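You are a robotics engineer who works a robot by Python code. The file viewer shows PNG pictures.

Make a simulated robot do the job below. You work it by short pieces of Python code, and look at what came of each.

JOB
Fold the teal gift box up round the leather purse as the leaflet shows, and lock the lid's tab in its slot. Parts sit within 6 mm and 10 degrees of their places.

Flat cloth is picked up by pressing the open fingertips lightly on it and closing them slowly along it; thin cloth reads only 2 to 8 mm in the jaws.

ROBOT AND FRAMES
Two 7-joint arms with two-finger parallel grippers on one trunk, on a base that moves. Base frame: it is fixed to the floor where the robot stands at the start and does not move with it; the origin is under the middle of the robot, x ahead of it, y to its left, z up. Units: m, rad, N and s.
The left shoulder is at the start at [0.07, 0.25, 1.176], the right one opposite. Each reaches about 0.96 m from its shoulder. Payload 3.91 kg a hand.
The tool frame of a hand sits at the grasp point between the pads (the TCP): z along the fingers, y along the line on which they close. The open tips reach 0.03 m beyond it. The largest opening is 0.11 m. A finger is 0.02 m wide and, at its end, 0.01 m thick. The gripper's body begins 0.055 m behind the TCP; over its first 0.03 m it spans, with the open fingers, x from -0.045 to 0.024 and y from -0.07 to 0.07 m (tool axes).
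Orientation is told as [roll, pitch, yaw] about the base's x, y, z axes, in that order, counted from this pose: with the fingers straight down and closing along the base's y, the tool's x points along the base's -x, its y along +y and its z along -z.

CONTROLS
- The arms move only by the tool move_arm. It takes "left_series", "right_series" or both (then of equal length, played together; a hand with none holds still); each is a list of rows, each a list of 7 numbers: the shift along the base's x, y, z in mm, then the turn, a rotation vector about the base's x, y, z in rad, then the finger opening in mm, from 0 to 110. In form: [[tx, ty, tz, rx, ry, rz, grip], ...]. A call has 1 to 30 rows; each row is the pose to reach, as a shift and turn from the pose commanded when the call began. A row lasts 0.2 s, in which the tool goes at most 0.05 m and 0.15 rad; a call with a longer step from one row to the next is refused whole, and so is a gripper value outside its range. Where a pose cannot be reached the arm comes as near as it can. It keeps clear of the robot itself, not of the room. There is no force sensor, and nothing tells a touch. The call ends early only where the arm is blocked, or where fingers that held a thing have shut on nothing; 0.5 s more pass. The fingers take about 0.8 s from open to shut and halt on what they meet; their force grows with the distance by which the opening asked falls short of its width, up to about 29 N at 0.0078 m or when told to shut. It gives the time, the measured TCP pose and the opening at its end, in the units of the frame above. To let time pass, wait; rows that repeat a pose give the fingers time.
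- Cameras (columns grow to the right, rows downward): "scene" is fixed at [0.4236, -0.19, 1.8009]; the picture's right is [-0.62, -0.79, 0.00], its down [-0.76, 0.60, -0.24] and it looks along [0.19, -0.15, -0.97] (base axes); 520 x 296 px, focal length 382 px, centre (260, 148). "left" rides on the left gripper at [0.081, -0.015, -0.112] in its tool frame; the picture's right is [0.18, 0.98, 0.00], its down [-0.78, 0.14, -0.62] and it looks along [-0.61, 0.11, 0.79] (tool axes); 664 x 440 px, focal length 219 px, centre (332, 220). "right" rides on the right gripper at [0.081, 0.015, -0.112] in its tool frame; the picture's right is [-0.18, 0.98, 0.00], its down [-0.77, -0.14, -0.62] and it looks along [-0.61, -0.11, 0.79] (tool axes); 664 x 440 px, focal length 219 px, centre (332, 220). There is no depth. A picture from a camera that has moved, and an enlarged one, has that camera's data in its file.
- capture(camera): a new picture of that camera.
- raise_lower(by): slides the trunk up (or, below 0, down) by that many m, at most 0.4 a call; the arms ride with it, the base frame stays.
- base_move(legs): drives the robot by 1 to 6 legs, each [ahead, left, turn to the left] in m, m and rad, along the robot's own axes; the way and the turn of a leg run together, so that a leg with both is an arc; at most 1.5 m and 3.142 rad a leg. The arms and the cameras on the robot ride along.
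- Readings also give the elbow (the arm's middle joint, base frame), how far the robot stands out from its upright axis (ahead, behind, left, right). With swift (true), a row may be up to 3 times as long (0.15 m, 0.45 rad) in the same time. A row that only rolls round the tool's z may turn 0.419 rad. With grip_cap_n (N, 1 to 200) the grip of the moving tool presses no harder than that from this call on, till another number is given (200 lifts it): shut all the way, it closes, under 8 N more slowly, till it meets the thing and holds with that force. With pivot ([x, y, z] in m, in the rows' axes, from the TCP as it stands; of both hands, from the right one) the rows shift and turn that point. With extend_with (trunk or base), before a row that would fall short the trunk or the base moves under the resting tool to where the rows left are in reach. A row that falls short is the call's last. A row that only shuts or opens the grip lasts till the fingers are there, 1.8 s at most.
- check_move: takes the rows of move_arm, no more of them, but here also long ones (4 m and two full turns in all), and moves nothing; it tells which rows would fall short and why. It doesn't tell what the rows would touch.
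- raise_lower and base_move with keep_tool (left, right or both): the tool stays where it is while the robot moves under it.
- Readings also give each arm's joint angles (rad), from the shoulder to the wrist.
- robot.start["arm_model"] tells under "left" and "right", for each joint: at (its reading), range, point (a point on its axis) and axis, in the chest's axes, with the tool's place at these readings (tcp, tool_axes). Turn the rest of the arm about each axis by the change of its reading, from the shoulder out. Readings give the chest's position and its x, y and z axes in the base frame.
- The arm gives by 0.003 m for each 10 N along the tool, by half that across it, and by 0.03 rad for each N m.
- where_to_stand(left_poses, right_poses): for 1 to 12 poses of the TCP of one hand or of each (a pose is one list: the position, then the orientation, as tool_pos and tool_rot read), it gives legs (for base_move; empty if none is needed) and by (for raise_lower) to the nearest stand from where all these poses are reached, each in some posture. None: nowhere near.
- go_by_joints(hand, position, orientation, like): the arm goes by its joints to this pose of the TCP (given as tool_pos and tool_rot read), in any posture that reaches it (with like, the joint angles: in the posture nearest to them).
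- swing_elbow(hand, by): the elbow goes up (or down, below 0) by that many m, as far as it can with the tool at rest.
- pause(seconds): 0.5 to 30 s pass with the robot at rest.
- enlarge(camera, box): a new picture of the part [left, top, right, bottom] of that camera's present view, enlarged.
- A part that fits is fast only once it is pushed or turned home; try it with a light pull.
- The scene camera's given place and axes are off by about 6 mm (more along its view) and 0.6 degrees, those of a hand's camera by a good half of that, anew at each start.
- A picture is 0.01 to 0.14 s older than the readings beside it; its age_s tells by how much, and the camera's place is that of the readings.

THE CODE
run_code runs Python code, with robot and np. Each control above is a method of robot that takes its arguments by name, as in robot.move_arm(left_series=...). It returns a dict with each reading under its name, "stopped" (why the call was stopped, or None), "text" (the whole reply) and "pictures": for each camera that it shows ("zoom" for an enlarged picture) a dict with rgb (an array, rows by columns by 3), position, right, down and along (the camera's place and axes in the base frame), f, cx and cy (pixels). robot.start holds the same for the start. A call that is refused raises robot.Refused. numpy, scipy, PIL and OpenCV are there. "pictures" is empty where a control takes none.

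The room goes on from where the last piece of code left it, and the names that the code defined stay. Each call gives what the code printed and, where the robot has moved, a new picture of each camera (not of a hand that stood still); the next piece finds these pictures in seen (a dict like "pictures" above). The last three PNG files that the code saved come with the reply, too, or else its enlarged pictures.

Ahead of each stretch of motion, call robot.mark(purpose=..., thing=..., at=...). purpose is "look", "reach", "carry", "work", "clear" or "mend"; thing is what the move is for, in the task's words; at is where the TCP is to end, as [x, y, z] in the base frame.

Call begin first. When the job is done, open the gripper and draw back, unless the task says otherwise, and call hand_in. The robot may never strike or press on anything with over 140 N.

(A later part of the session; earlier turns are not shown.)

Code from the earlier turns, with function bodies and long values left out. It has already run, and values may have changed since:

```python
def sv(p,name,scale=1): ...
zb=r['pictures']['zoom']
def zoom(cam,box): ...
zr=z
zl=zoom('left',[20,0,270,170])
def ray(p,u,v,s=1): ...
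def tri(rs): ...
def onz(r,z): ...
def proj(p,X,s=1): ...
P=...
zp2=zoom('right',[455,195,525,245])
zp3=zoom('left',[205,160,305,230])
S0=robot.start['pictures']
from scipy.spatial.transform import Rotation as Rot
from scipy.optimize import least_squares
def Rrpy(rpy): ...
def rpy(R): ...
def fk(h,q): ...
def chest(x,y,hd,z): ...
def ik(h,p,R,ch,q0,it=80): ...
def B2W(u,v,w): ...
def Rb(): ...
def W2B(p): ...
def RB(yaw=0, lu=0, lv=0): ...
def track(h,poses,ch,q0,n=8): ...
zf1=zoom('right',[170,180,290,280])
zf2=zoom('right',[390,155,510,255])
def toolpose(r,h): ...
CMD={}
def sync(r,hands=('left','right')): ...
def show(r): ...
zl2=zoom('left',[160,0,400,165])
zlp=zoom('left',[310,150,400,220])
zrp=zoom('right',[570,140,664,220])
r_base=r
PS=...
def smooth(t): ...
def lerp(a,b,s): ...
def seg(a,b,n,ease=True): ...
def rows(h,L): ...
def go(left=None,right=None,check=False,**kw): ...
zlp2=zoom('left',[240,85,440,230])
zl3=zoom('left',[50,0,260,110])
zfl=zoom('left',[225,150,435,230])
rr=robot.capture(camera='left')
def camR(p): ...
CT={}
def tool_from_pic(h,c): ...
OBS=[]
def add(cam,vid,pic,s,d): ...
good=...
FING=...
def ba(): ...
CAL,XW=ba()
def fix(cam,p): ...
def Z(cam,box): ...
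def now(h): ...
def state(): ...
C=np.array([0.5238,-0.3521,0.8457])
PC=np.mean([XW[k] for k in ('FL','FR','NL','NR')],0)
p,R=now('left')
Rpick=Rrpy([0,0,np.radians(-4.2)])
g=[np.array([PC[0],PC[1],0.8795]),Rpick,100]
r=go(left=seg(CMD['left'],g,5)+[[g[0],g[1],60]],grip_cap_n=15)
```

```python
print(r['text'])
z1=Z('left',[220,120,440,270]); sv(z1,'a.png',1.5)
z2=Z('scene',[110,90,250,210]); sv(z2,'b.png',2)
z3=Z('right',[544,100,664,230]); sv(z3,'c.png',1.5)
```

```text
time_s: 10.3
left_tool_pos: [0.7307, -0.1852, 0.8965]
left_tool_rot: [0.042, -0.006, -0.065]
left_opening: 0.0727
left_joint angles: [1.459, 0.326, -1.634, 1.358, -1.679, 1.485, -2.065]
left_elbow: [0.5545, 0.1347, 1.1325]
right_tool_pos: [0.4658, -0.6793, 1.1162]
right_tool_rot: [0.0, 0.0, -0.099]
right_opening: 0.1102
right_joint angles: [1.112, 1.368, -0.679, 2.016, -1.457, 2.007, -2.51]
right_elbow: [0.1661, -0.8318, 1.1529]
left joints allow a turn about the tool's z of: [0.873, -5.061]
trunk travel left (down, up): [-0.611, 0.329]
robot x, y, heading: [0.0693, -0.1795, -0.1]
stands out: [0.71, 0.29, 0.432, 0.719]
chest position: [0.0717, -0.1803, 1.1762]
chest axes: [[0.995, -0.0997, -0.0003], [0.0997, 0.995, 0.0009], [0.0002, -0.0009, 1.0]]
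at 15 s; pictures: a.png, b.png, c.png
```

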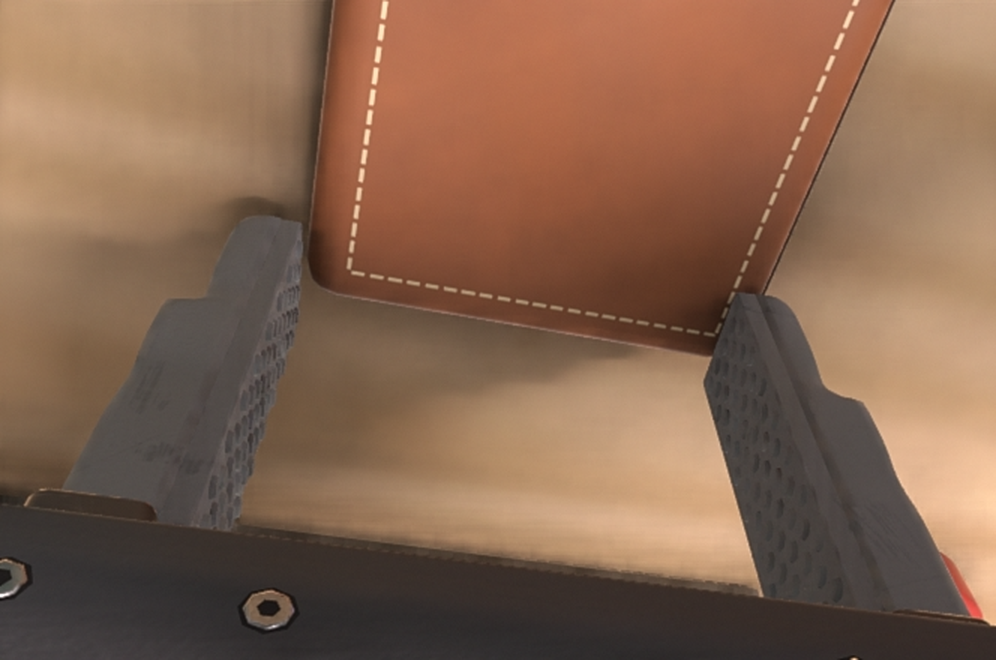

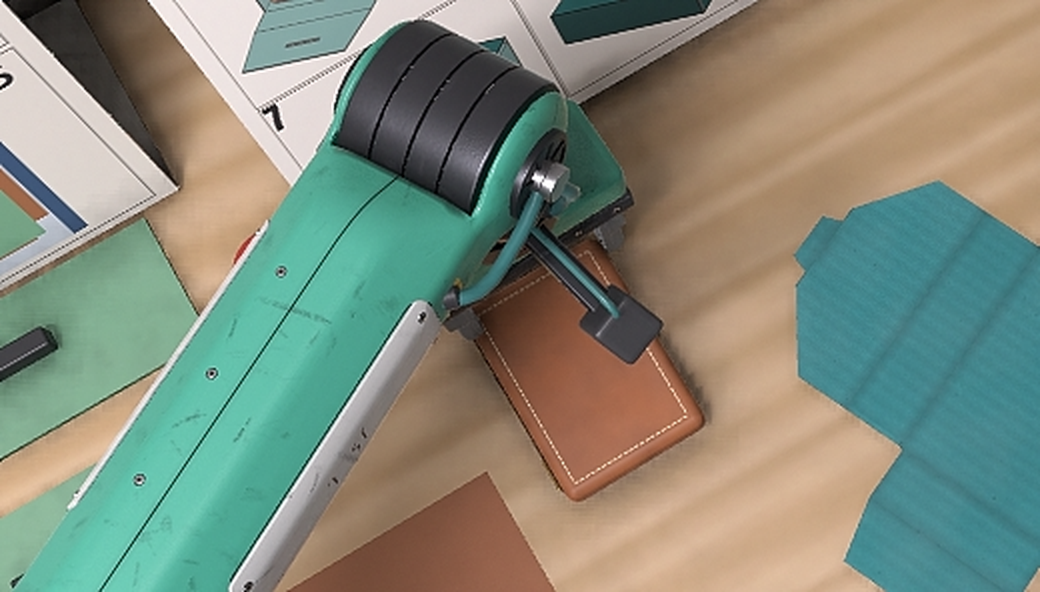

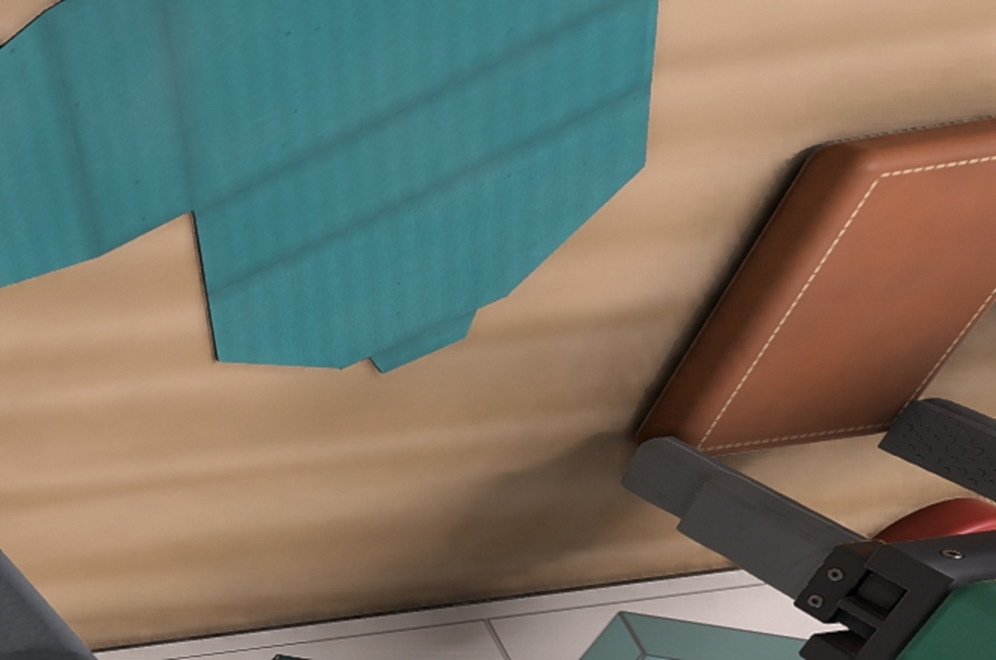

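```python
FRn=onz(ray(z1,349,272,1.5),0.8637); FLn=onz(ray(z1,718,335,1.5),0.8637); NRn=onz(ray(z2,688,417,2),0.8637); NLn=onz(ray(z2,575,484,2),0.8637)
print(FRn,FLn,NRn,NLn)
PC=(FRn+FLn+NRn+NLn)/4; d=FRn+FLn-NRn-NLn; yw=np.arctan2(d[1],d[0]); print(PC,np.degrees(yw))
Rpick=Rrpy([0,0,yw])
a=CMD['left']; up=[a[0]+[0,0,0.026],a[1],73]
pre=[np.array([PC[0],PC[1],0.912]),Rpick,110]
robot.mark(purpose='mend',thing='leather purse',at=[float(x) for x in pre[0]])
a=[a[0],a[1],73]
r=go(left=seg(a,up,3)+seg([up[0],up[1],100],pre,4))
state()
z1=Z('left',[240,30,460,230]); sv(z1,'a.png',1.5)
```

```text
[ 0.7287 -0.2118  0.8637] [ 0.7356 -0.1454  0.8637] [ 0.6262 -0.2001  0.8637] [ 0.6338 -0.1354  0.8637]
[ 0.6811 -0.1732  0.8637] -6.069572478987423
t 16.9 stopped None
left tipB [201.4 126.3  37.5] errB [-1.7  1.6  1.2] rerr [-0.003 -0.006  0.006] open 0.1078 q [1.47, 0.436, -1.614, 1.604, -1.672, 1.482, -1.969]
right tipB [-152.4 -298.   240.9] errB [ 0.9 -1.2  1.3] rerr [-0.004 -0.001  0.003] open 0.1102 q [1.114, 1.372, -0.675, 2.021, -1.452, 2.007, -2.508]
left settled tipB [203.  125.5  36.8] errB [-0.1  0.8  0.5] rerrB [-0.005 -0.006  0.007]
right settled tipB [-151.9 -295.6  240.5] errB [1.4 1.1 0.9] rerrB [-0.003 -0.001  0.003]
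at 17 s; pictures: scene, left, a.png
```

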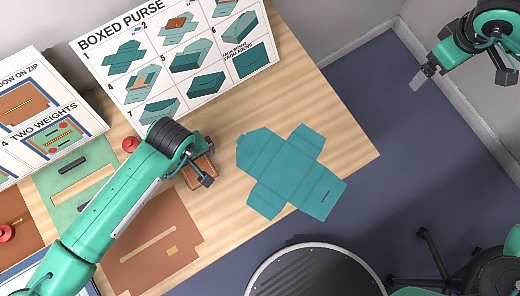

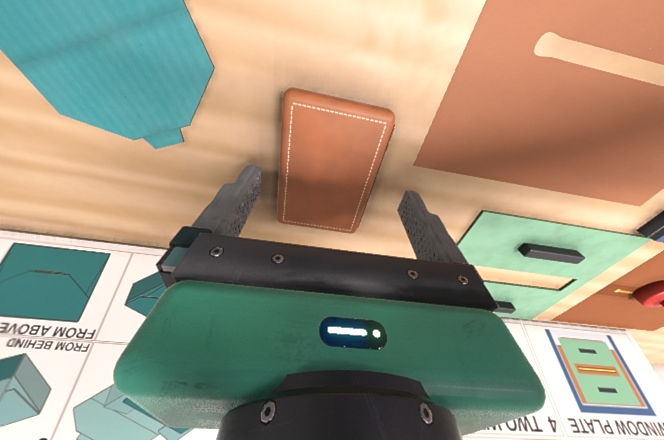

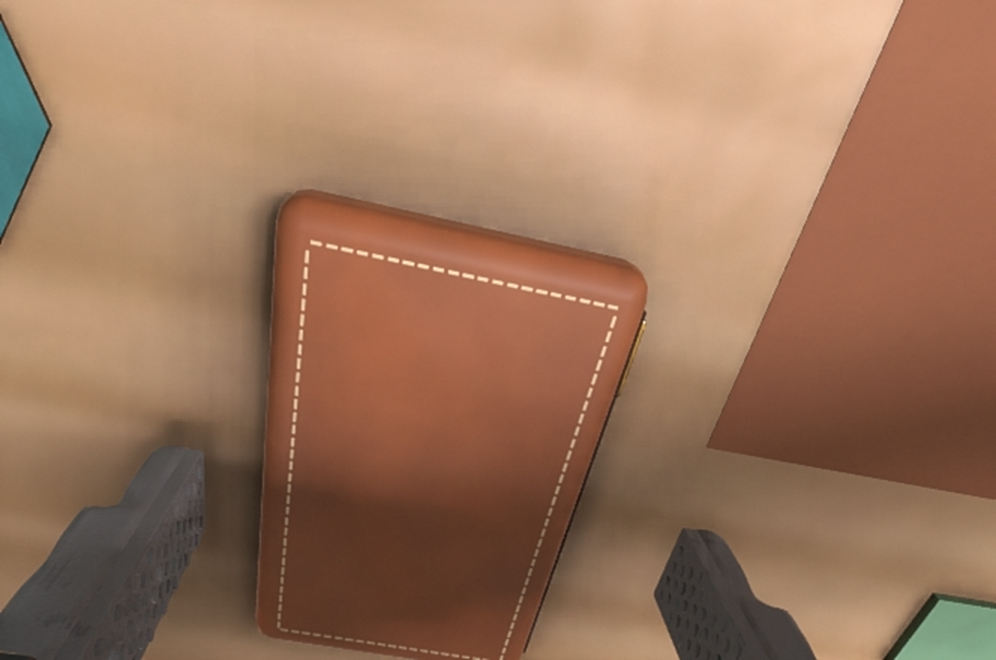

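```python
pts=[onz(ray(z1,*a,1.5),0.8637) for a in [(307,241),(618,308),(278,630),(500,662)]]
PC=np.mean(pts,0); d=pts[2]+pts[3]-pts[0]-pts[1]; yw=np.arctan2(d[1],d[0]); print(pts,PC,np.degrees(yw))
Rpick=Rrpy([0,0,yw-0.005])
g=[np.array([PC[0],PC[1],0.8795]),Rpick,104]
robot.mark(purpose='reach',thing='leather purse',at=[float(x) for x in g[0]])
r=go(left=seg(CMD['left'],g,4))
state()
```

```text
[array([ 0.6276, -0.2045,  0.8637]), array([ 0.6354, -0.139 ,  0.8637]), array([ 0.7294, -0.2166,  0.8637]), array([ 0.7366, -0.1513,  0.8637])] [ 0.6823 -0.1779  0.8637] -6.82718833430553
t 18.9 stopped None
left tipB [199.7 119.9   5.8] errB [-3.1 -0.   2. ] rerr [ 0.001 -0.002  0.003] open 0.1039 q [1.429, 0.417, -1.639, 1.571, -1.705, 1.445, -1.993]
right tipB [-152.3 -298.   240.5] errB [ 1.  -1.2  0.9] rerr [-0.004 -0.001  0.003] open 0.1102 q [1.112, 1.372, -0.677, 2.021, -1.454, 2.007, -2.508]
left settled tipB [202.7 121.    5.9] errB [-0.1  1.1  2.1] rerrB [-0.001 -0.002  0.006]
right settled tipB [-151.8 -295.6  240.2] errB [1.4 1.1 0.6] rerrB [-0.003 -0.001  0.003]
at 19 s; pictures: scene, left
```

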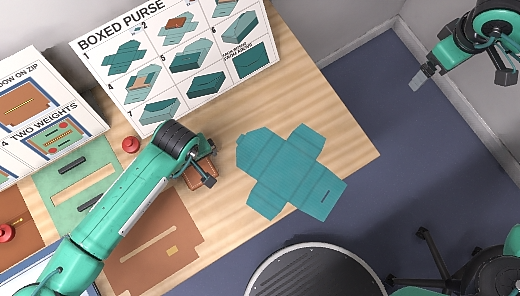

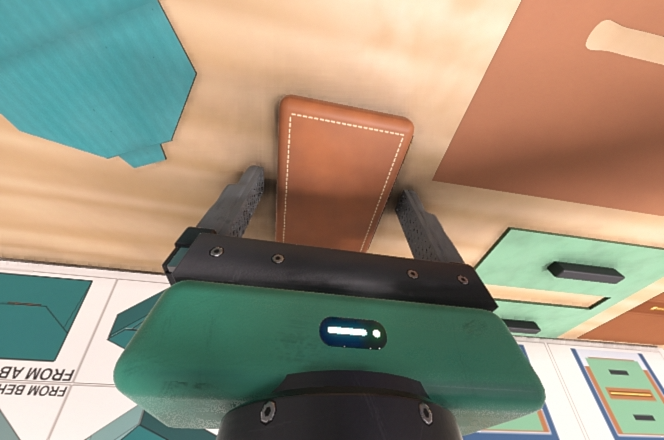

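```python
g=CMD['left']
r=go(left=[[g[0],g[1],55]],grip_cap_n=15)
if 0.070<r['left_opening']<0.086:
    a=CMD['left']; tgt=[B2W(0,0,30+22),RB(90),55]
    L=seg(a,tgt,16,ease=False); n=len(L)
    for i,x in enumerate(L):
        s=(i+1)/n; e=smooth(np.clip((s-0.08)/0.88,0,1))
        x[0]=a[0]+(tgt[0]-a[0])*e+np.array([0,0,0.035*np.sin(np.pi*s)**0.7 if s<1 else 0])
        x[1]=lerp(a,tgt,np.clip((s-1/n)/(1-1/n),0,1))[1]
    robot.mark(purpose='carry',thing='leather purse',at=[float(x) for x in B2W(0,0,36)])
    r=go(left=L)
    state()
    z1=Z('left',[160,0,520,250]); sv(z1,'a.png',1.7)
```

```text
t 20.5 stopped None
left tipB [199.4 119.8   5.5] errB [-3.4 -0.2  1.7] rerr [ 0.001 -0.002  0.003] open 0.0792 q [1.429, 0.415, -1.639, 1.573, -1.707, 1.445, -1.991]
right tipB [-152.2 -298.   240.4] errB [ 1.1 -1.3  0.8] rerr [-0.004 -0.001  0.003] open 0.1102 q [1.112, 1.372, -0.677, 2.021, -1.454, 2.005, -2.508]
t 24.1 stopped None
left tipB [-2.   1.6 22.7] errB [-2.2  1.5  0.7] rerr [ 0.005 -0.003  0.003] open 0.0792 q [1.375, 0.038, -1.592, 1.662, -1.773, 1.564, 0.457]
right tipB [-152.1 -298.   240.4] errB [ 1.2 -1.3  0.8] rerr [-0.004 -0.001  0.003] open 0.1102 q [1.112, 1.37, -0.677, 2.023, -1.454, 2.005, -2.505]
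left settled tipB [-1.4  0.7 22.5] errB [-1.6  0.6  0.5] rerrB [ 0.004 -0.006  0.006]
right settled tipB [-151.6 -295.6  240. ] errB [1.7 1.1 0.4] rerrB [-0.003 -0.001  0.003]
at 24 s; pictures: scene, left, a.png
```

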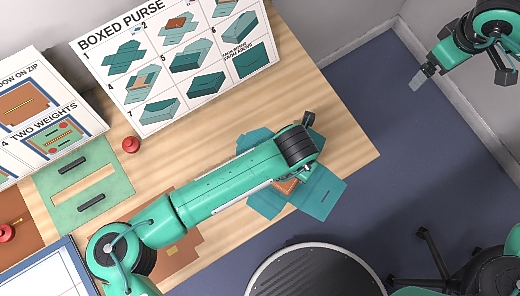

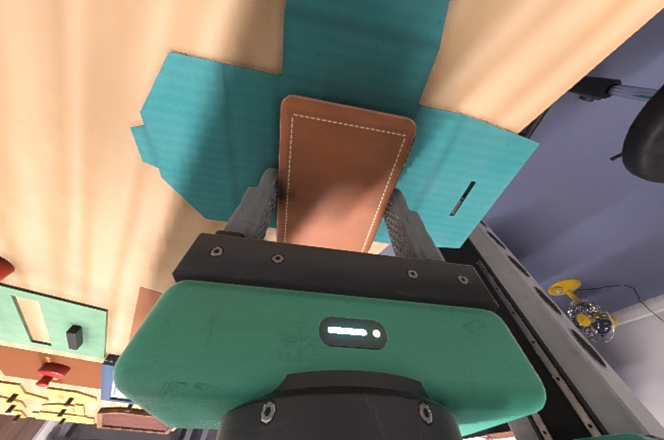

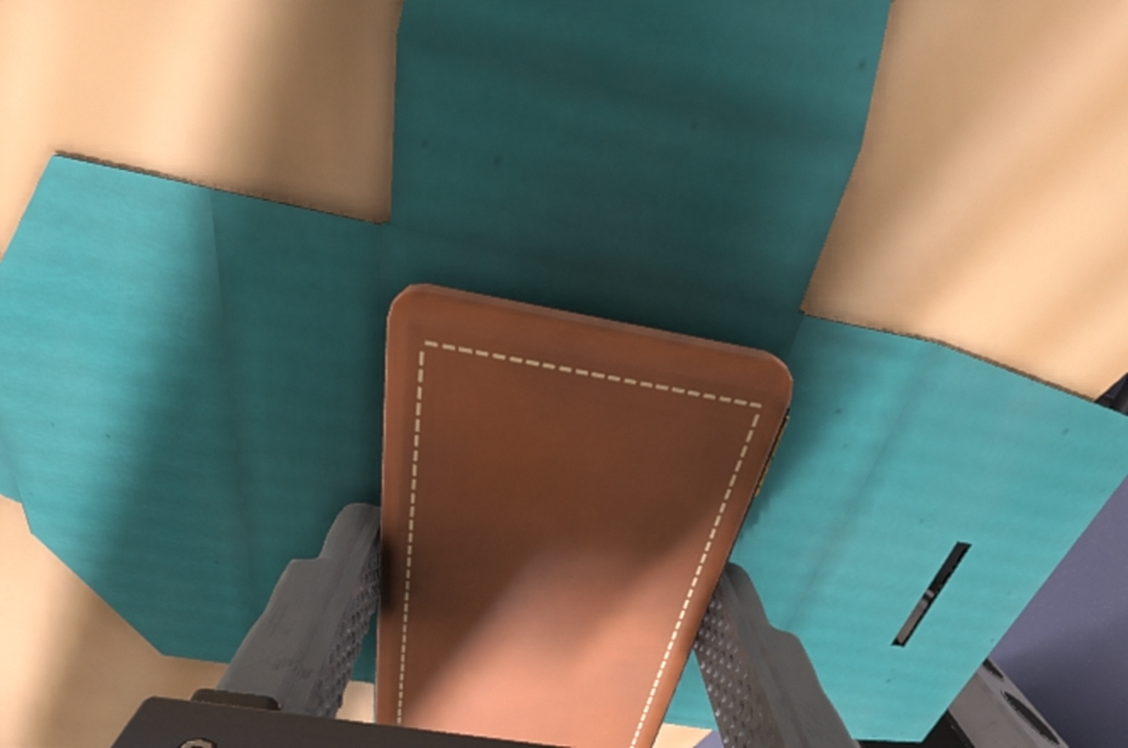

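```python
obs={'baseBR':(389,224),'baseFR':(801,313),'lidR':(54,155),'lidL':(162,654),'slot1':(958,543),'slot2':(971,545),'slot3':(903,646),'slot4':(891,645),'frontL':(920,742)}
for k,a in obs.items(): print(k,W2B(onz(ray(z1,*a,1.7),0.8474)).round(1),W2B(XW[k]).round(1))
for a in [(212,192),(217,280),(248,570),(939,343),(860,155),(398,32)]: print(a,W2B(onz(ray(z1,*a,1.7),0.8474)).round(1))
p,R=now('left'); zt=p[2]-0.03+0.0123
for a in [(423,343),(760,406),(399,720),(637,745)]: print('purse',W2B(onz(ray(z1,*a,1.7),zt)).round(1))
add('left','l3',z1['raw'],1.7,obs)
CAL,XW=ba()
for k,v in XW.items(): print(k,W2B(v).round(1))
```

```text
baseBR [ 44.2 -63.3   1.7] [ 45.9 -64.5   1.8]
baseFR [-48.2 -63.1   1.7] [-45.8 -65.3   1.7]
lidR [110.7 -62.9   1.7] [111.8 -64.2   1.8]
lidL [111.1  65.9   1.7] [112.2  63.9   1.7]
slot1 [-115.8  -16.5    1.7] [-113.5  -18.7    1.8]
slot2 [-119.7  -16.6    1.7] [-118.1  -18.5    1.8]
slot3 [-119.3   19.7    1.7] [-117.9   18.5    1.8]
slot4 [-115.4   20.     1.7] [-113.2   18.3    1.8]
frontL [-147.2   57.9    1.7] [-145.7   56.3    1.8]
(212, 192) [ 80.2 -62.3   1.7]
(217, 280) [ 81.1 -46.    1.7]
(248, 570) [81.2 28.9  1.7]
(939, 343) [-82.2 -63.    1.7]
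(860, 155) [-47.8 -91.8   1.7]
(398, 32) [ 43.7 -93.3   1.7]
purse [ 31.3 -49.6  34.8]
purse [-34.6 -50.1  34.8]
purse [31.  48.4 34.8]
purse [-36.4  45.7  34.8]
rms 0.5098392233176611 fg [0.0095 0.0301]
[[-1.0105  3.2771 -2.0309 -0.1441 -0.6044  4.0702]
 [-0.688   0.4992 -3.4151 -1.9278  0.0929  3.2596]
 [-1.4818 -0.0107 -0.5327  9.2665  5.3678  2.9492]]
[[4.0962 4.7093 1.6479 4.8835 4.2867 2.3683]
 [0.4211 0.5537 0.6704 2.4907 1.9965 1.5959]
 [0.3997 0.5776 0.5339 2.8664 2.0572 1.56  ]]
{'l0': array([ 0.4,  0.5, -0.3, -1.4,  1.4,  0.3]), 'l1': array([-0.2, -0.6, -0. ,  1.8, -1.5,  0.7]), 'l2': array([-0.3, -1. , -0.5,  0.7, -0.9, -0.2]), 'l3': array([-0.7, -0.6, -0.2,  0.2,  0.2, -0.5]), 'r0': array([0.5, 0. , 0.1, 0.3, 0.7, 0.4]), 'r1': array([ 0. ,  0.1,  0.1, -0.1,  0.2, -0.1]), 's': array([-0. ,  0. , -0. , -0. , -0. ,  0.1])}
[[0.978  0.6424 1.2635]
 [0.8978 0.6157 1.2019]
 [0.6921 0.5864 1.0752]]
FL [304.6 108.4  18.6]
FR [280.8  47.5  18.8]
LflapB [ 36.8 128.6   2.5]
LflapF [-38.  128.7   2.3]
NL [210.1 145.2  18.8]
NR [186.5  84.2  18.8]
RflapB [  36.4 -127.7    2.5]
RflapF [ -38.4 -127.7    2.5]
baseBL [45.2 65.4  2.3]
baseBR [ 45.  -64.1   2.5]
baseFL [-46.3  65.3   2.4]
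baseFR [-46.7 -64.2   2.8]
frontL [-146.    56.8    2.4]
frontR [-146.2  -55.7    2.5]
leather [213.2 195.4   0.8]
lidL [111.4  64.3   2.5]
lidR [111.  -63.6   2.5]
slot1 [-114.1  -17.9    2.7]
slot2 [-118.4  -17.8    2.5]
slot3 [-118.3   18.9    2.3]
slot4 [-113.8   18.7    2.6]
tabL [150.2  13.7   2.7]
tabR [150.3 -12.8   2.4]
at 24 s; pictures: none, as the robot has not moved
```

```python
def TP(u,v,w,R,g,off=(0,0,30)):
    # pose whose tool point off (mm) is at box coordinates u,v,w
    return [B2W(u,v,w)-R@np.array(off)/1000,R,g]
def lst(p): return [float(x) for x in p]
put=TP(0.3,0.7,6.0,RB(89.6),55)
robot.mark(purpose='carry',thing='leather purse',at=lst(put[0]))
r=go(left=seg(CMD['left'],put,4)+[[put[0],put[1],97]])
state()
def bez(a,b,cs,n,gfun=None):
    from math import comb
    Pn=[np.array(a[0])]+[np.array(c) for c in cs]+[np.array(b[0])]; m=len(Pn)-1; out=[]
    for s in np.linspace(0,1,n+1)[1:]:
        e=0.5*smooth(s)+0.5*s; x=lerp(a,b,e)
        x[0]=sum(comb(m,i)*e**i*(1-e)**(m-i)*Pn[i] for i in range(m+1))
        if gfun: x[2]=gfun(s)
        out.append(x)
    return out
tl=TP(0,147,12,RB(90,0,-2),40); tr=TP(0,-147,12,RB(-90,0,2),40)
L=bez(CMD['left'],tl,[B2W(0,0,100),B2W(0,147,90)],16,lambda s:97 if s<0.35 else 40)
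Rr=bez(CMD['right'],tr,[B2W(0,-170,140)],16,lambda s:40)
robot.mark(purpose='reach',thing='side flaps of the gift box',at=lst(tl[0]))
r=go(left=L,right=Rr)
state()
zL=Z('left',[200,20,480,250]); sv(zL,'a.png',1.7)
zR=Z('right',[184,20,464,250]); sv(zR,'b.png',1.7)
zS=Z('scene',[220,100,360,235]); sv(zS,'c.png',2)
```

```text
t 25.4 stopped None
left tipB [-1.3  1.9  8. ] errB [-1.8  1.   2. ] rerr [ 0.006 -0.002  0.004] open 0.0976 q [1.356, 0.038, -1.611, 1.651, -1.792, 1.545, 0.445]
right tipB [-152.3 -298.   240.4] errB [ 1.  -1.2  0.8] rerr [-0.004 -0.001  0.003] open 0.1102 q [1.112, 1.37, -0.677, 2.023, -1.454, 2.005, -2.505]
left settled tipB [-2.2  2.7  7.2] errB [-2.7  1.8  1.2] rerrB [ 0.007 -0.004  0.005]
right settled tipB [-151.8 -295.6  240. ] errB [1.5 1.1 0.4] rerrB [-0.003 -0.001  0.003]
t 29.6 stopped None
left tipB [ -1.8 147.   14.8] errB [-1.9  0.   2.8] rerr [-0.002 -0.002 -0.003] open 0.0404 q [1.351, 0.361, -1.625, 2.068, -1.803, 1.583, 0.539]
right tipB [   1.1 -145.2   13.4] errB [1.3 1.8 1.4] rerr [-0.001  0.007  0.003] open 0.0399 q [0.969, 0.873, -1.073, 1.97, -1.941, 1.747, -1.004]
left settled tipB [ -1.9 148.9  14.2] errB [-1.9  2.   2.2] rerrB [-0.002 -0.001 -0.002]
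right settled tipB [  -0.7 -144.9   13.9] errB [-0.5  2.1  1.9] rerrB [-0.001  0.008  0.005]
at 30 s; pictures: scene, right, left, a.png, b.png, c.png
```

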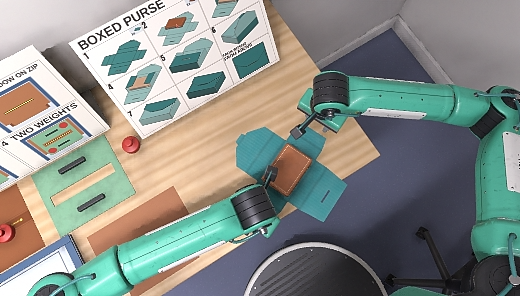

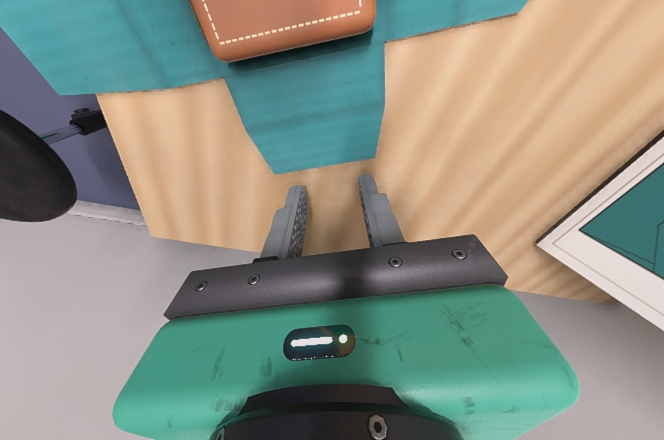

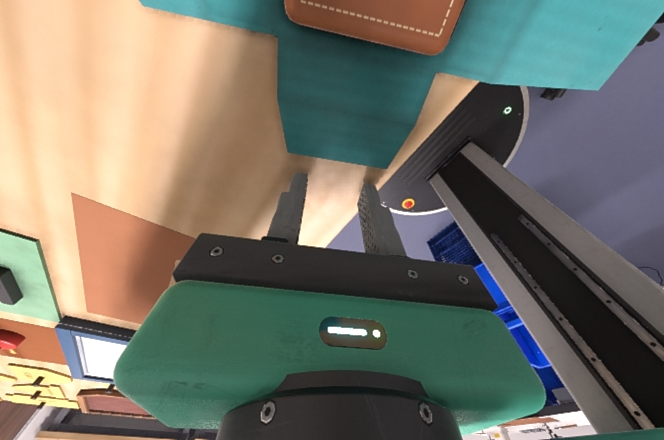

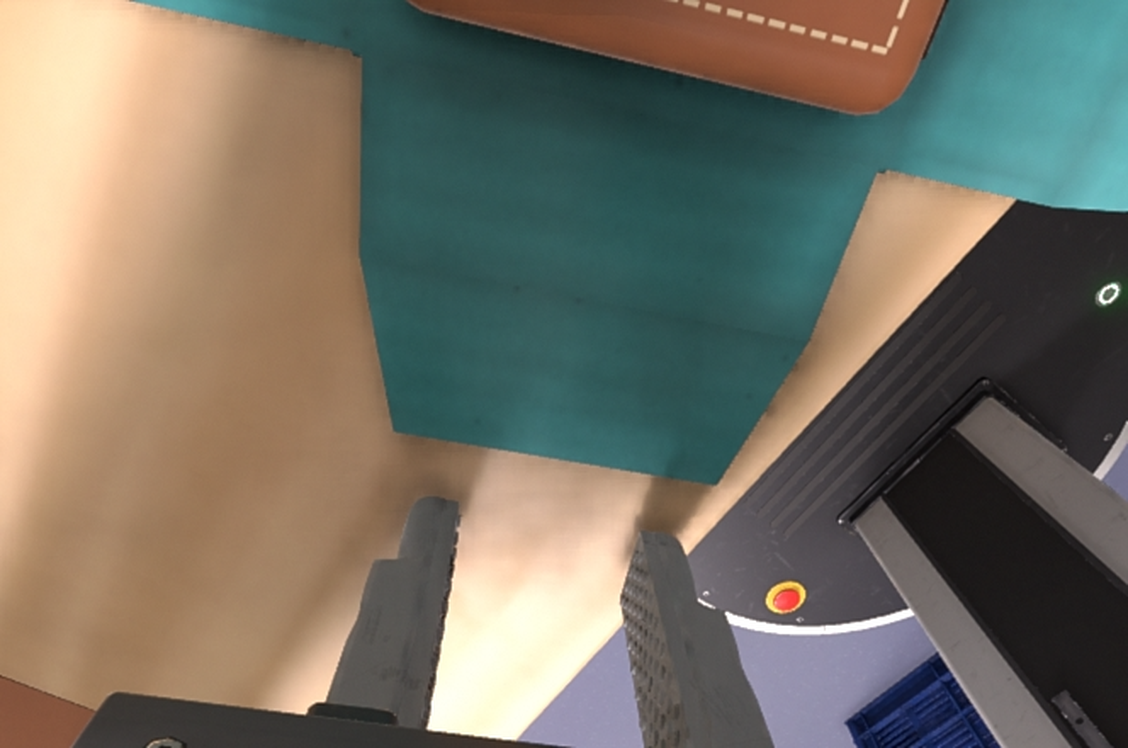

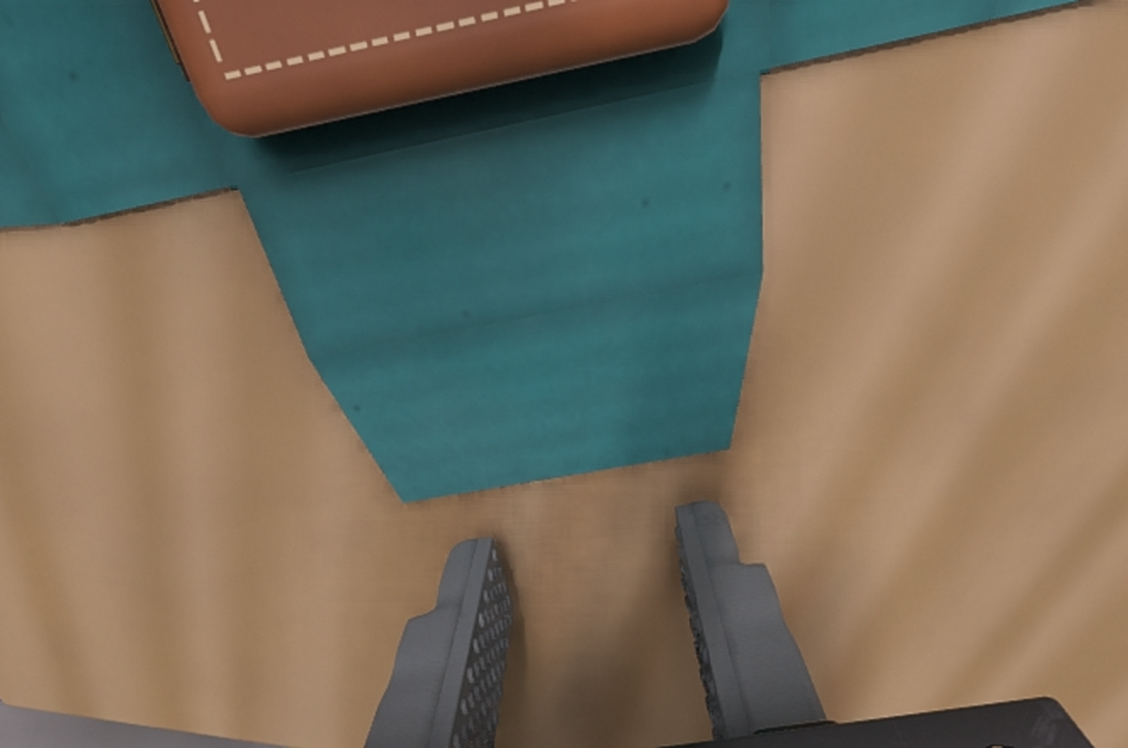

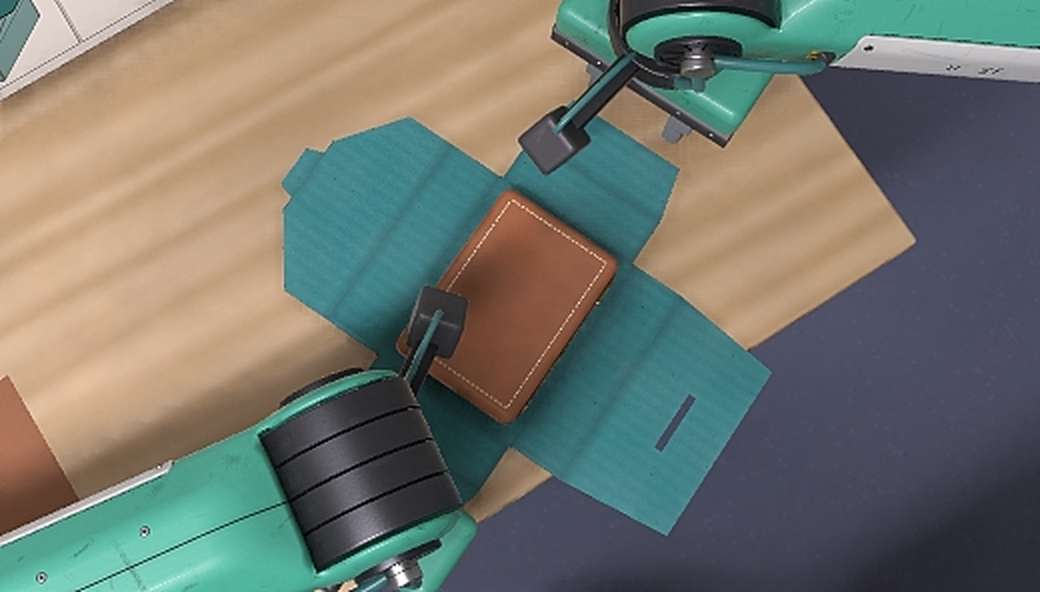

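```python
M={'baseFR':(-45.7,-64.8),'baseFL':(-45.7,64.8),'baseBL':(45.7,64.8),'baseBR':(45.7,-64.8),'RflapF':(-37.4,-128.2),'RflapB':(37.4,-128.2),'LflapF':(-37.4,128.2),'LflapB':(37.4,128.2),
'frontL':(-145.5,56.2),'frontR':(-145.5,-56.2),'lidL':(111.8,64),'lidR':(111.8,-64),'tabL':(150.9,13.2),'tabR':(150.9,-13.2)}
fL=fix('left',robot.capture(camera='left')['pictures']['left']); fR=fix('right',robot.capture(camera='right')['pictures']['right'])
oL=[(zL,1.7,'baseBL',(361,57)),(zL,1.7,'baseFL',(879,171)),(zL,1.7,'LflapB',(394,432)),(zL,1.7,'LflapF',(718,485)),(fL,1,'frontL',(597.5,90.5))]
oR=[(zR,1.7,'baseFR',(238,186)),(zR,1.7,'baseBR',(761,71)),(zR,1.7,'RflapF',(404,502)),(zR,1.7,'RflapB',(730,448)),(fR,1,'frontR',(60.5,95.5)),(fR,1,'lidR',(519.5,13))]
def Bz(p,u,v,s,w): return W2B(onz(ray(p,u,v,s),C[2]+w/1000)).round(1)
def pnp(o):
    def res(x):
        Rr=Rot.from_rotvec(x[3:]).as_matrix()
        return np.r_[np.concatenate([proj(p,B2W(*(Rr@np.array([*M[k],1.7][:3])+x[:3])),s)-a for p,s,k,a in o]),x[3:5]/0.003]
    s=least_squares(res,np.zeros(6)); print('box offset',s.x[:3].round(1),s.x[3:].round(4),'rms',np.sqrt(np.mean(s.fun**2)).round(2)); return s.x
pnp(oL); pnp(oR)
for o in oL+oR: print(o[2],Bz(o[0],*o[3],o[1],1.7))
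print('edge',[Bz(zL,*a,1.7,0) for a in [(1017,201),(690,553),(525,735)]])
print('purse',Bz(zL,888,51,1.7,19.8),Bz(zR,224,77,1.7,19.8),[Bz(zS,*a,2,19.8) for a in [(513,200),(606,264),(506,408)]],[Bz(zS,*a,2,1.7) for a in [(503,177),(635,265),(511,446),(376,355)]])
```

```text
box offset [-2.1  1.8  1.8] [ 0.0011 -0.0009  0.0003] rms 0.41
box offset [-4.  -0.1  1.9] [-0.0021  0.     -0.0006] rms 0.96
baseBL [43.9 66.6  1.7]
baseFL [-48.5  66.6   1.7]
LflapB [ 35.7 131.    1.7]
LflapF [-40.4 130.8   1.7]
frontL [-149.6   58.2    1.7]
baseFR [-50.5 -64.8   1.7]
baseBR [ 41.8 -64.7   1.7]
RflapF [ -42.3 -129.5    1.7]
RflapB [  33.6 -129.5    1.7]
frontR [-152.   -56.5    1.7]
lidR [109.3 -65.1   1.7]
edge [array([-76.7,  66.5,   0. ]), array([-40.2, 151. ,   0. ]), array([ -9.4, 225.1,   0. ])]
purse [-35.5  52.   19.8] [-38.4 -51.3  19.8] [array([ 30.8, -51.4,  19.8]), array([-33.9, -50.2,  19.8]), array([-32.7,  51. ,  19.8])] [array([ 44.9, -64.3,   1.7]), array([-47.8, -63.9,   1.7]), array([-46.7,  64.7,   1.7]), array([46. , 65.5,  1.7])]
at 30 s; pictures: none, as the robot has not moved
```

```python
OFF={'left':np.array([0.,0,0]),'right':np.array([-3.,-2.2,0.3])}
def HP(h,u,v,w,R,g,off=(0,0,30)):
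    return TP(*(np.array([u,v,w])+OFF[h]),R,g,off)
def both(v,w,lean,g=40,u=0):
    # the inner lower edge of the fingertips at +-v, w
    return HP('left',u,v,w,RB(90,0,lean),g,(10,0,30)),HP('right',u,-v,w,RB(-90,-0.4,-lean),g,(10,0,30))
a,b=both(130.5,-0.8,-2)
robot.mark(purpose='reach',thing='side flaps of the gift box',at=lst(a[0]))
r=go(left=seg(CMD['left'],a,4),right=seg(CMD['right'],b,4))
state()
def look2(bl=[200,20,480,250],br=[184,20,464,250],bs=[220,100,360,235]):
    global zL,zR,zS
    zL=Z('left',bl); sv(zL,'a.png',1.7)
    zR=Z('right',br); sv(zR,'b.png',1.7)
    if bs: zS=Z('scene',bs); sv(zS,'c.png',2)
look2(bs=None)
```

```text
t 30.7 stopped None
left tipB [ -1.4 141.    4.2] errB [-1.4  0.6  4.7] rerr [-0.002 -0.002 -0.003] open 0.0398 q [1.337, 0.347, -1.635, 2.046, -1.82, 1.571, 0.532]
right tipB [  -1.5 -141.6    4.4] errB [1.5 1.1 4.6] rerr [-0.002 -0.001  0.005] open 0.0396 q [0.951, 0.876, -1.082, 1.981, -1.965, 1.724, -0.995]
left settled tipB [ -1.4 142.4   4.5] errB [-1.4  2.   5. ] rerrB [-0.003 -0.001 -0.002]
right settled tipB [  -2.6 -142.4    4.9] errB [0.5 0.5 5. ] rerrB [-0.007  0.003  0.004]
at 31 s; pictures: scene, right, left, a.png, b.png
```

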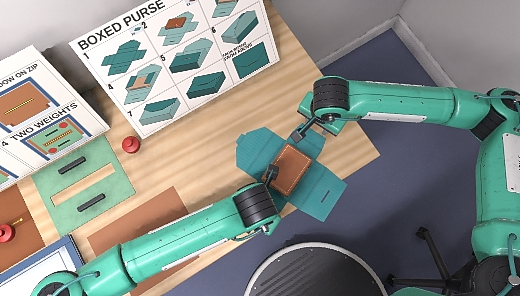

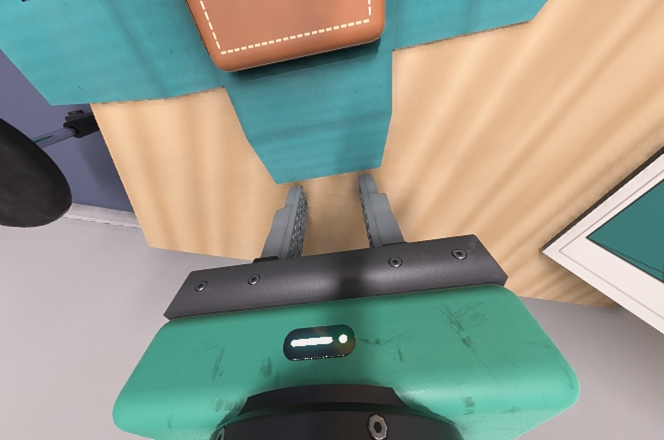

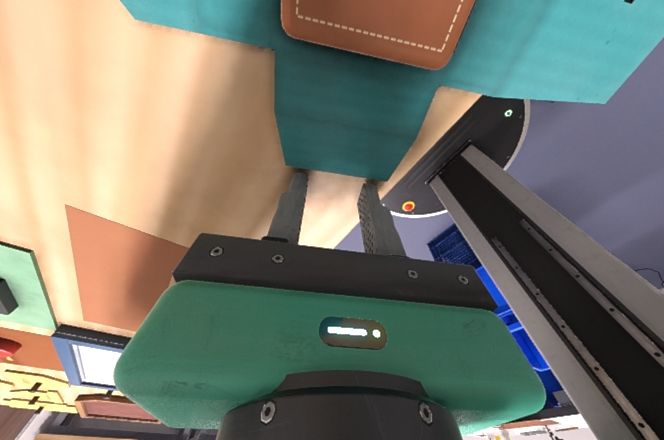

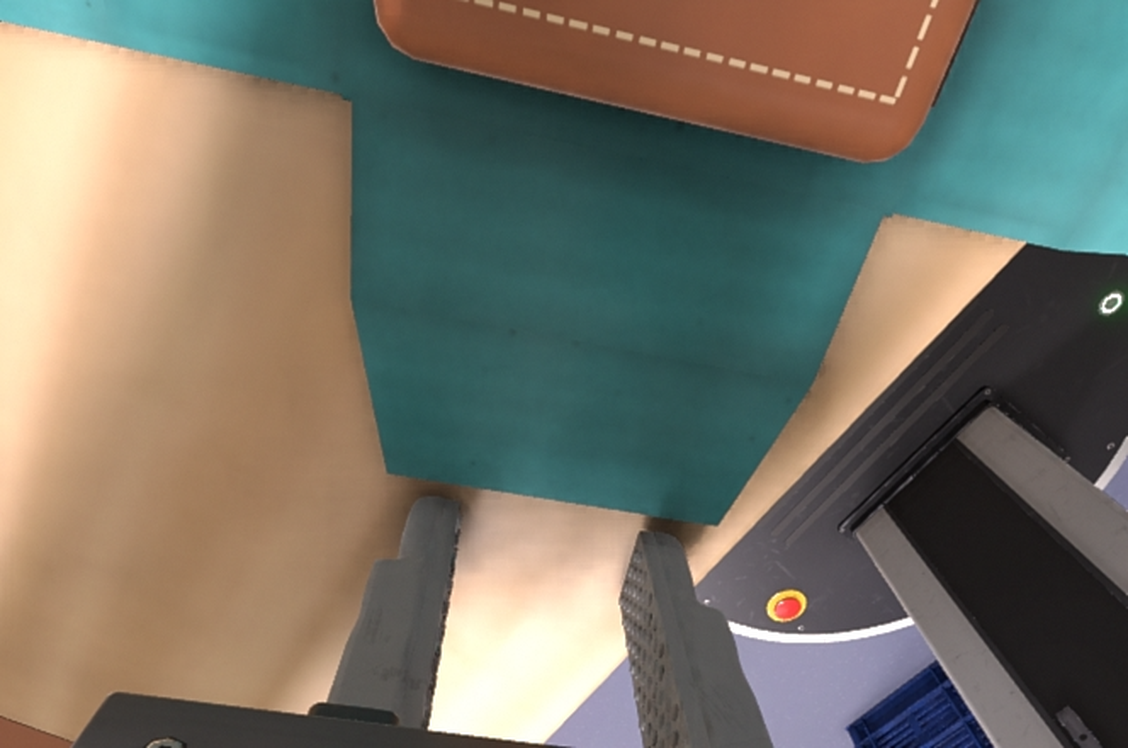

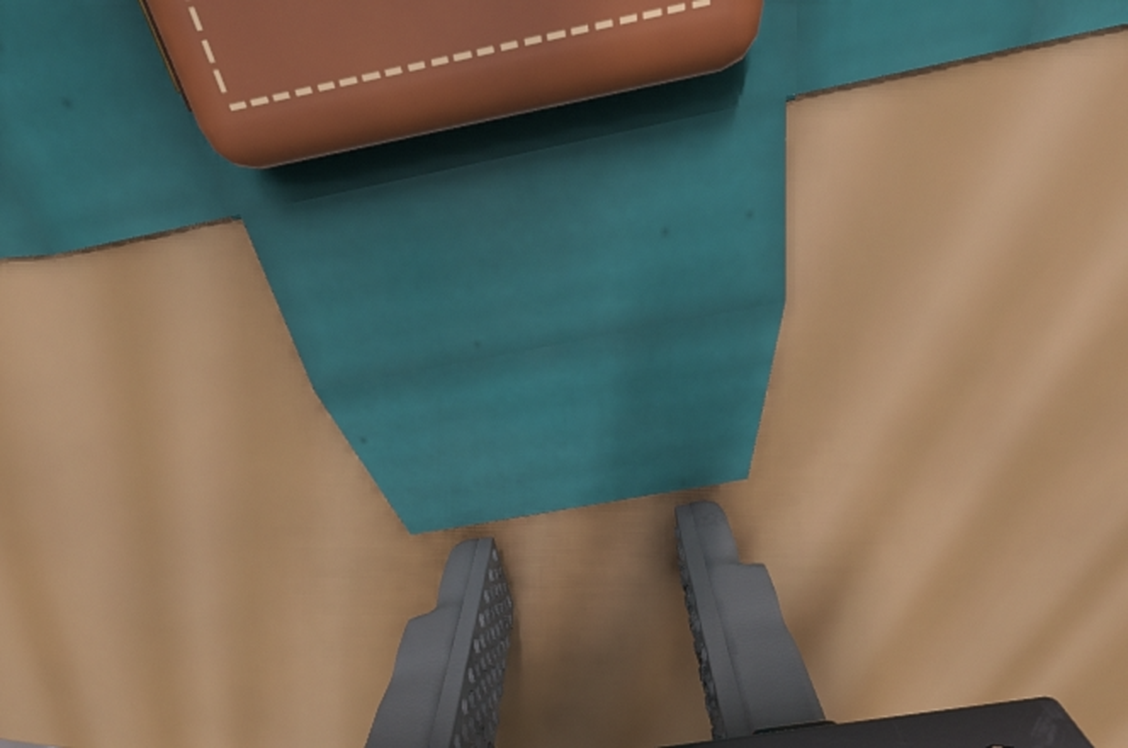

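```python
print(r['text'])
fL=fix('left',robot.capture(camera='left')['pictures']['left']); fR=fix('right',robot.capture(camera='right')['pictures']['right'])
oL=[(zL,1.7,'baseBL',(351,100)),(zL,1.7,'baseFL',(887,215)),(zL,1.7,'LflapB',(387,473)),(zL,1.7,'LflapF',(719,526)),(fL,1,'frontL',(605.5,103.5)),(fL,1,'lidL',(134.5,19))]
oR=[(zR,1.7,'baseFR',(242,215)),(zR,1.7,'baseBR',(786,97)),(zR,1.7,'RflapF',(412,535)),(zR,1.7,'RflapB',(748,478)),(fR,1,'frontR',(52,105)),(fR,1,'lidR',(533.5,20))]
pnp(oL); pnp(oR); state()
look2([270,145,400,205],[264,150,394,210],None)
```

```text
time_s: 30.7
left_tool_pos: [0.4813, -0.2187, 0.8799]
left_tool_rot: [-0.001, -0.032, 1.866]
left_opening: 0.0398
left_joint angles: [1.337, 0.347, -1.635, 2.046, -1.82, 1.571, 0.532]
left_elbow: [0.547, 0.1435, 1.0871]
right_tool_pos: [0.5635, -0.4869, 0.8801]
right_tool_rot: [0.007, -0.037, -1.268]
right_opening: 0.0396
right_joint angles: [0.951, 0.876, -1.082, 1.981, -1.965, 1.724, -0.995]
right_elbow: [0.3092, -0.7534, 1.0255]
left joints allow a turn about the tool's z of: [3.491, -2.618]
right joints allow a turn about the tool's z of: [4.189, -2.094]
trunk travel left (down, up): [-0.611, 0.329]
robot x, y, heading: [0.0693, -0.1795, -0.1]
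stands out: [0.581, 0.29, 0.43, 0.629]
chest position: [0.0733, -0.1813, 1.1762]
chest axes: [[0.995, -0.0996, -0.003], [0.0996, 0.995, 0.0004], [0.003, -0.0007, 1.0]]
box offset [-2.   0.5  2.1] [ 0.0001 -0.0005 -0.0008] rms 0.3
box offset [-3.5 -1.1  1.2] [-0.0039  0.0001 -0.0008] rms 1.33
left settled tipB [ -1.4 142.4   4.5] errB [-1.4  2.   5. ] rerrB [-0.003 -0.001 -0.002]
right settled tipB [  -2.6 -142.4    4.9] errB [0.5 0.5 5. ] rerrB [-0.007  0.003  0.004]
at 31 s; pictures: a.png, b.png
```

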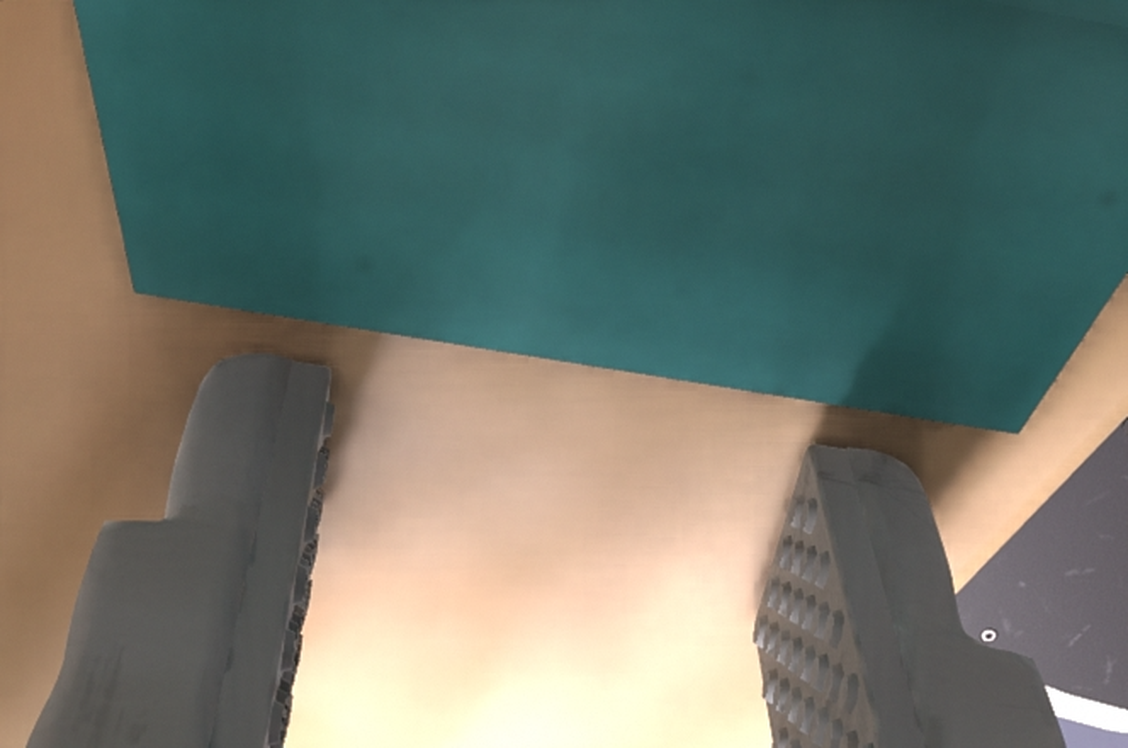

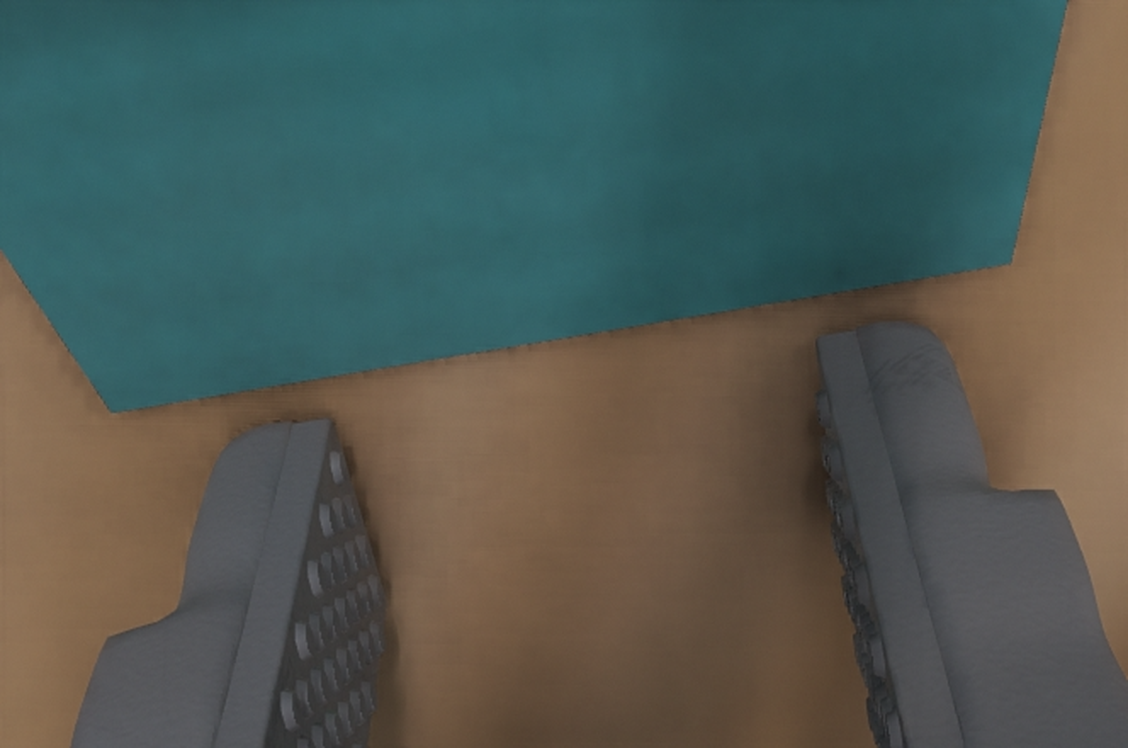

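```python
def cdir(p,u,v,s): 
    d=np.array([(u/s-p['cx'])/p['f'],(v/s-p['cy'])/p['f'],1]); return d
for h,zz,a,b,op,op0 in (('left',zL,(331,367),(812,445),39.8,109.9),('right',zR,(330,418),(817,339),39.6,110.2)):
    Rc=CT[h][1]@Rot.from_rotvec(CAL[h][3:]).as_matrix(); pc=(CT[h][0]+CT[h][1]@CAL[h][:3])*1000
    f=FING[h]
    ds=[Rc@cdir(f[0][0],*f[0][2],f[0][1]),Rc@cdir(zz,*a,1.7),Rc@cdir(zz,*b,1.7),Rc@cdir(f[2][0],*f[2][2],f[2][1])]
    ds=np.array([d/d[2] for d in ds]); 
    D=(op0-op)/((ds[3,1]-ds[0,1])-(ds[2,1]-ds[1,1])); print(h,D,'\n',pc+ds*D)
    d2=np.array([Rc@cdir(f[i][0],*f[i][2],f[i][1]) for i in (1,3)]); print(pc+d2/d2[:,2:]*D)
z=Z('right',[480,0,560,50]); sv(z,'a.png',1.7); zth=z
z=Z('right',[40,80,140,125]); sv(z,'b.png',1.7)
```

```text
left 147.31894579014957 
 [[  8.7112 -55.8167  32.4852]
 [  8.5652 -20.673   32.4852]
 [  8.3925  21.2692  32.4852]
 [  8.2428  56.2255  32.4852]]
[[-11.0546 -55.882   32.4852]
 [-10.8971  56.3666  32.4852]]
right 145.222355723477 
 [[  7.885  -56.4211  33.0795]
 [  7.9008 -21.2155  33.0795]
 [  7.723   20.5262  33.0795]
 [  8.0308  55.9206  33.0795]]
[[-11.3362 -56.3882  33.0795]
 [-11.4506  55.8173  33.0795]]
at 31 s; pictures: a.png, b.png
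```

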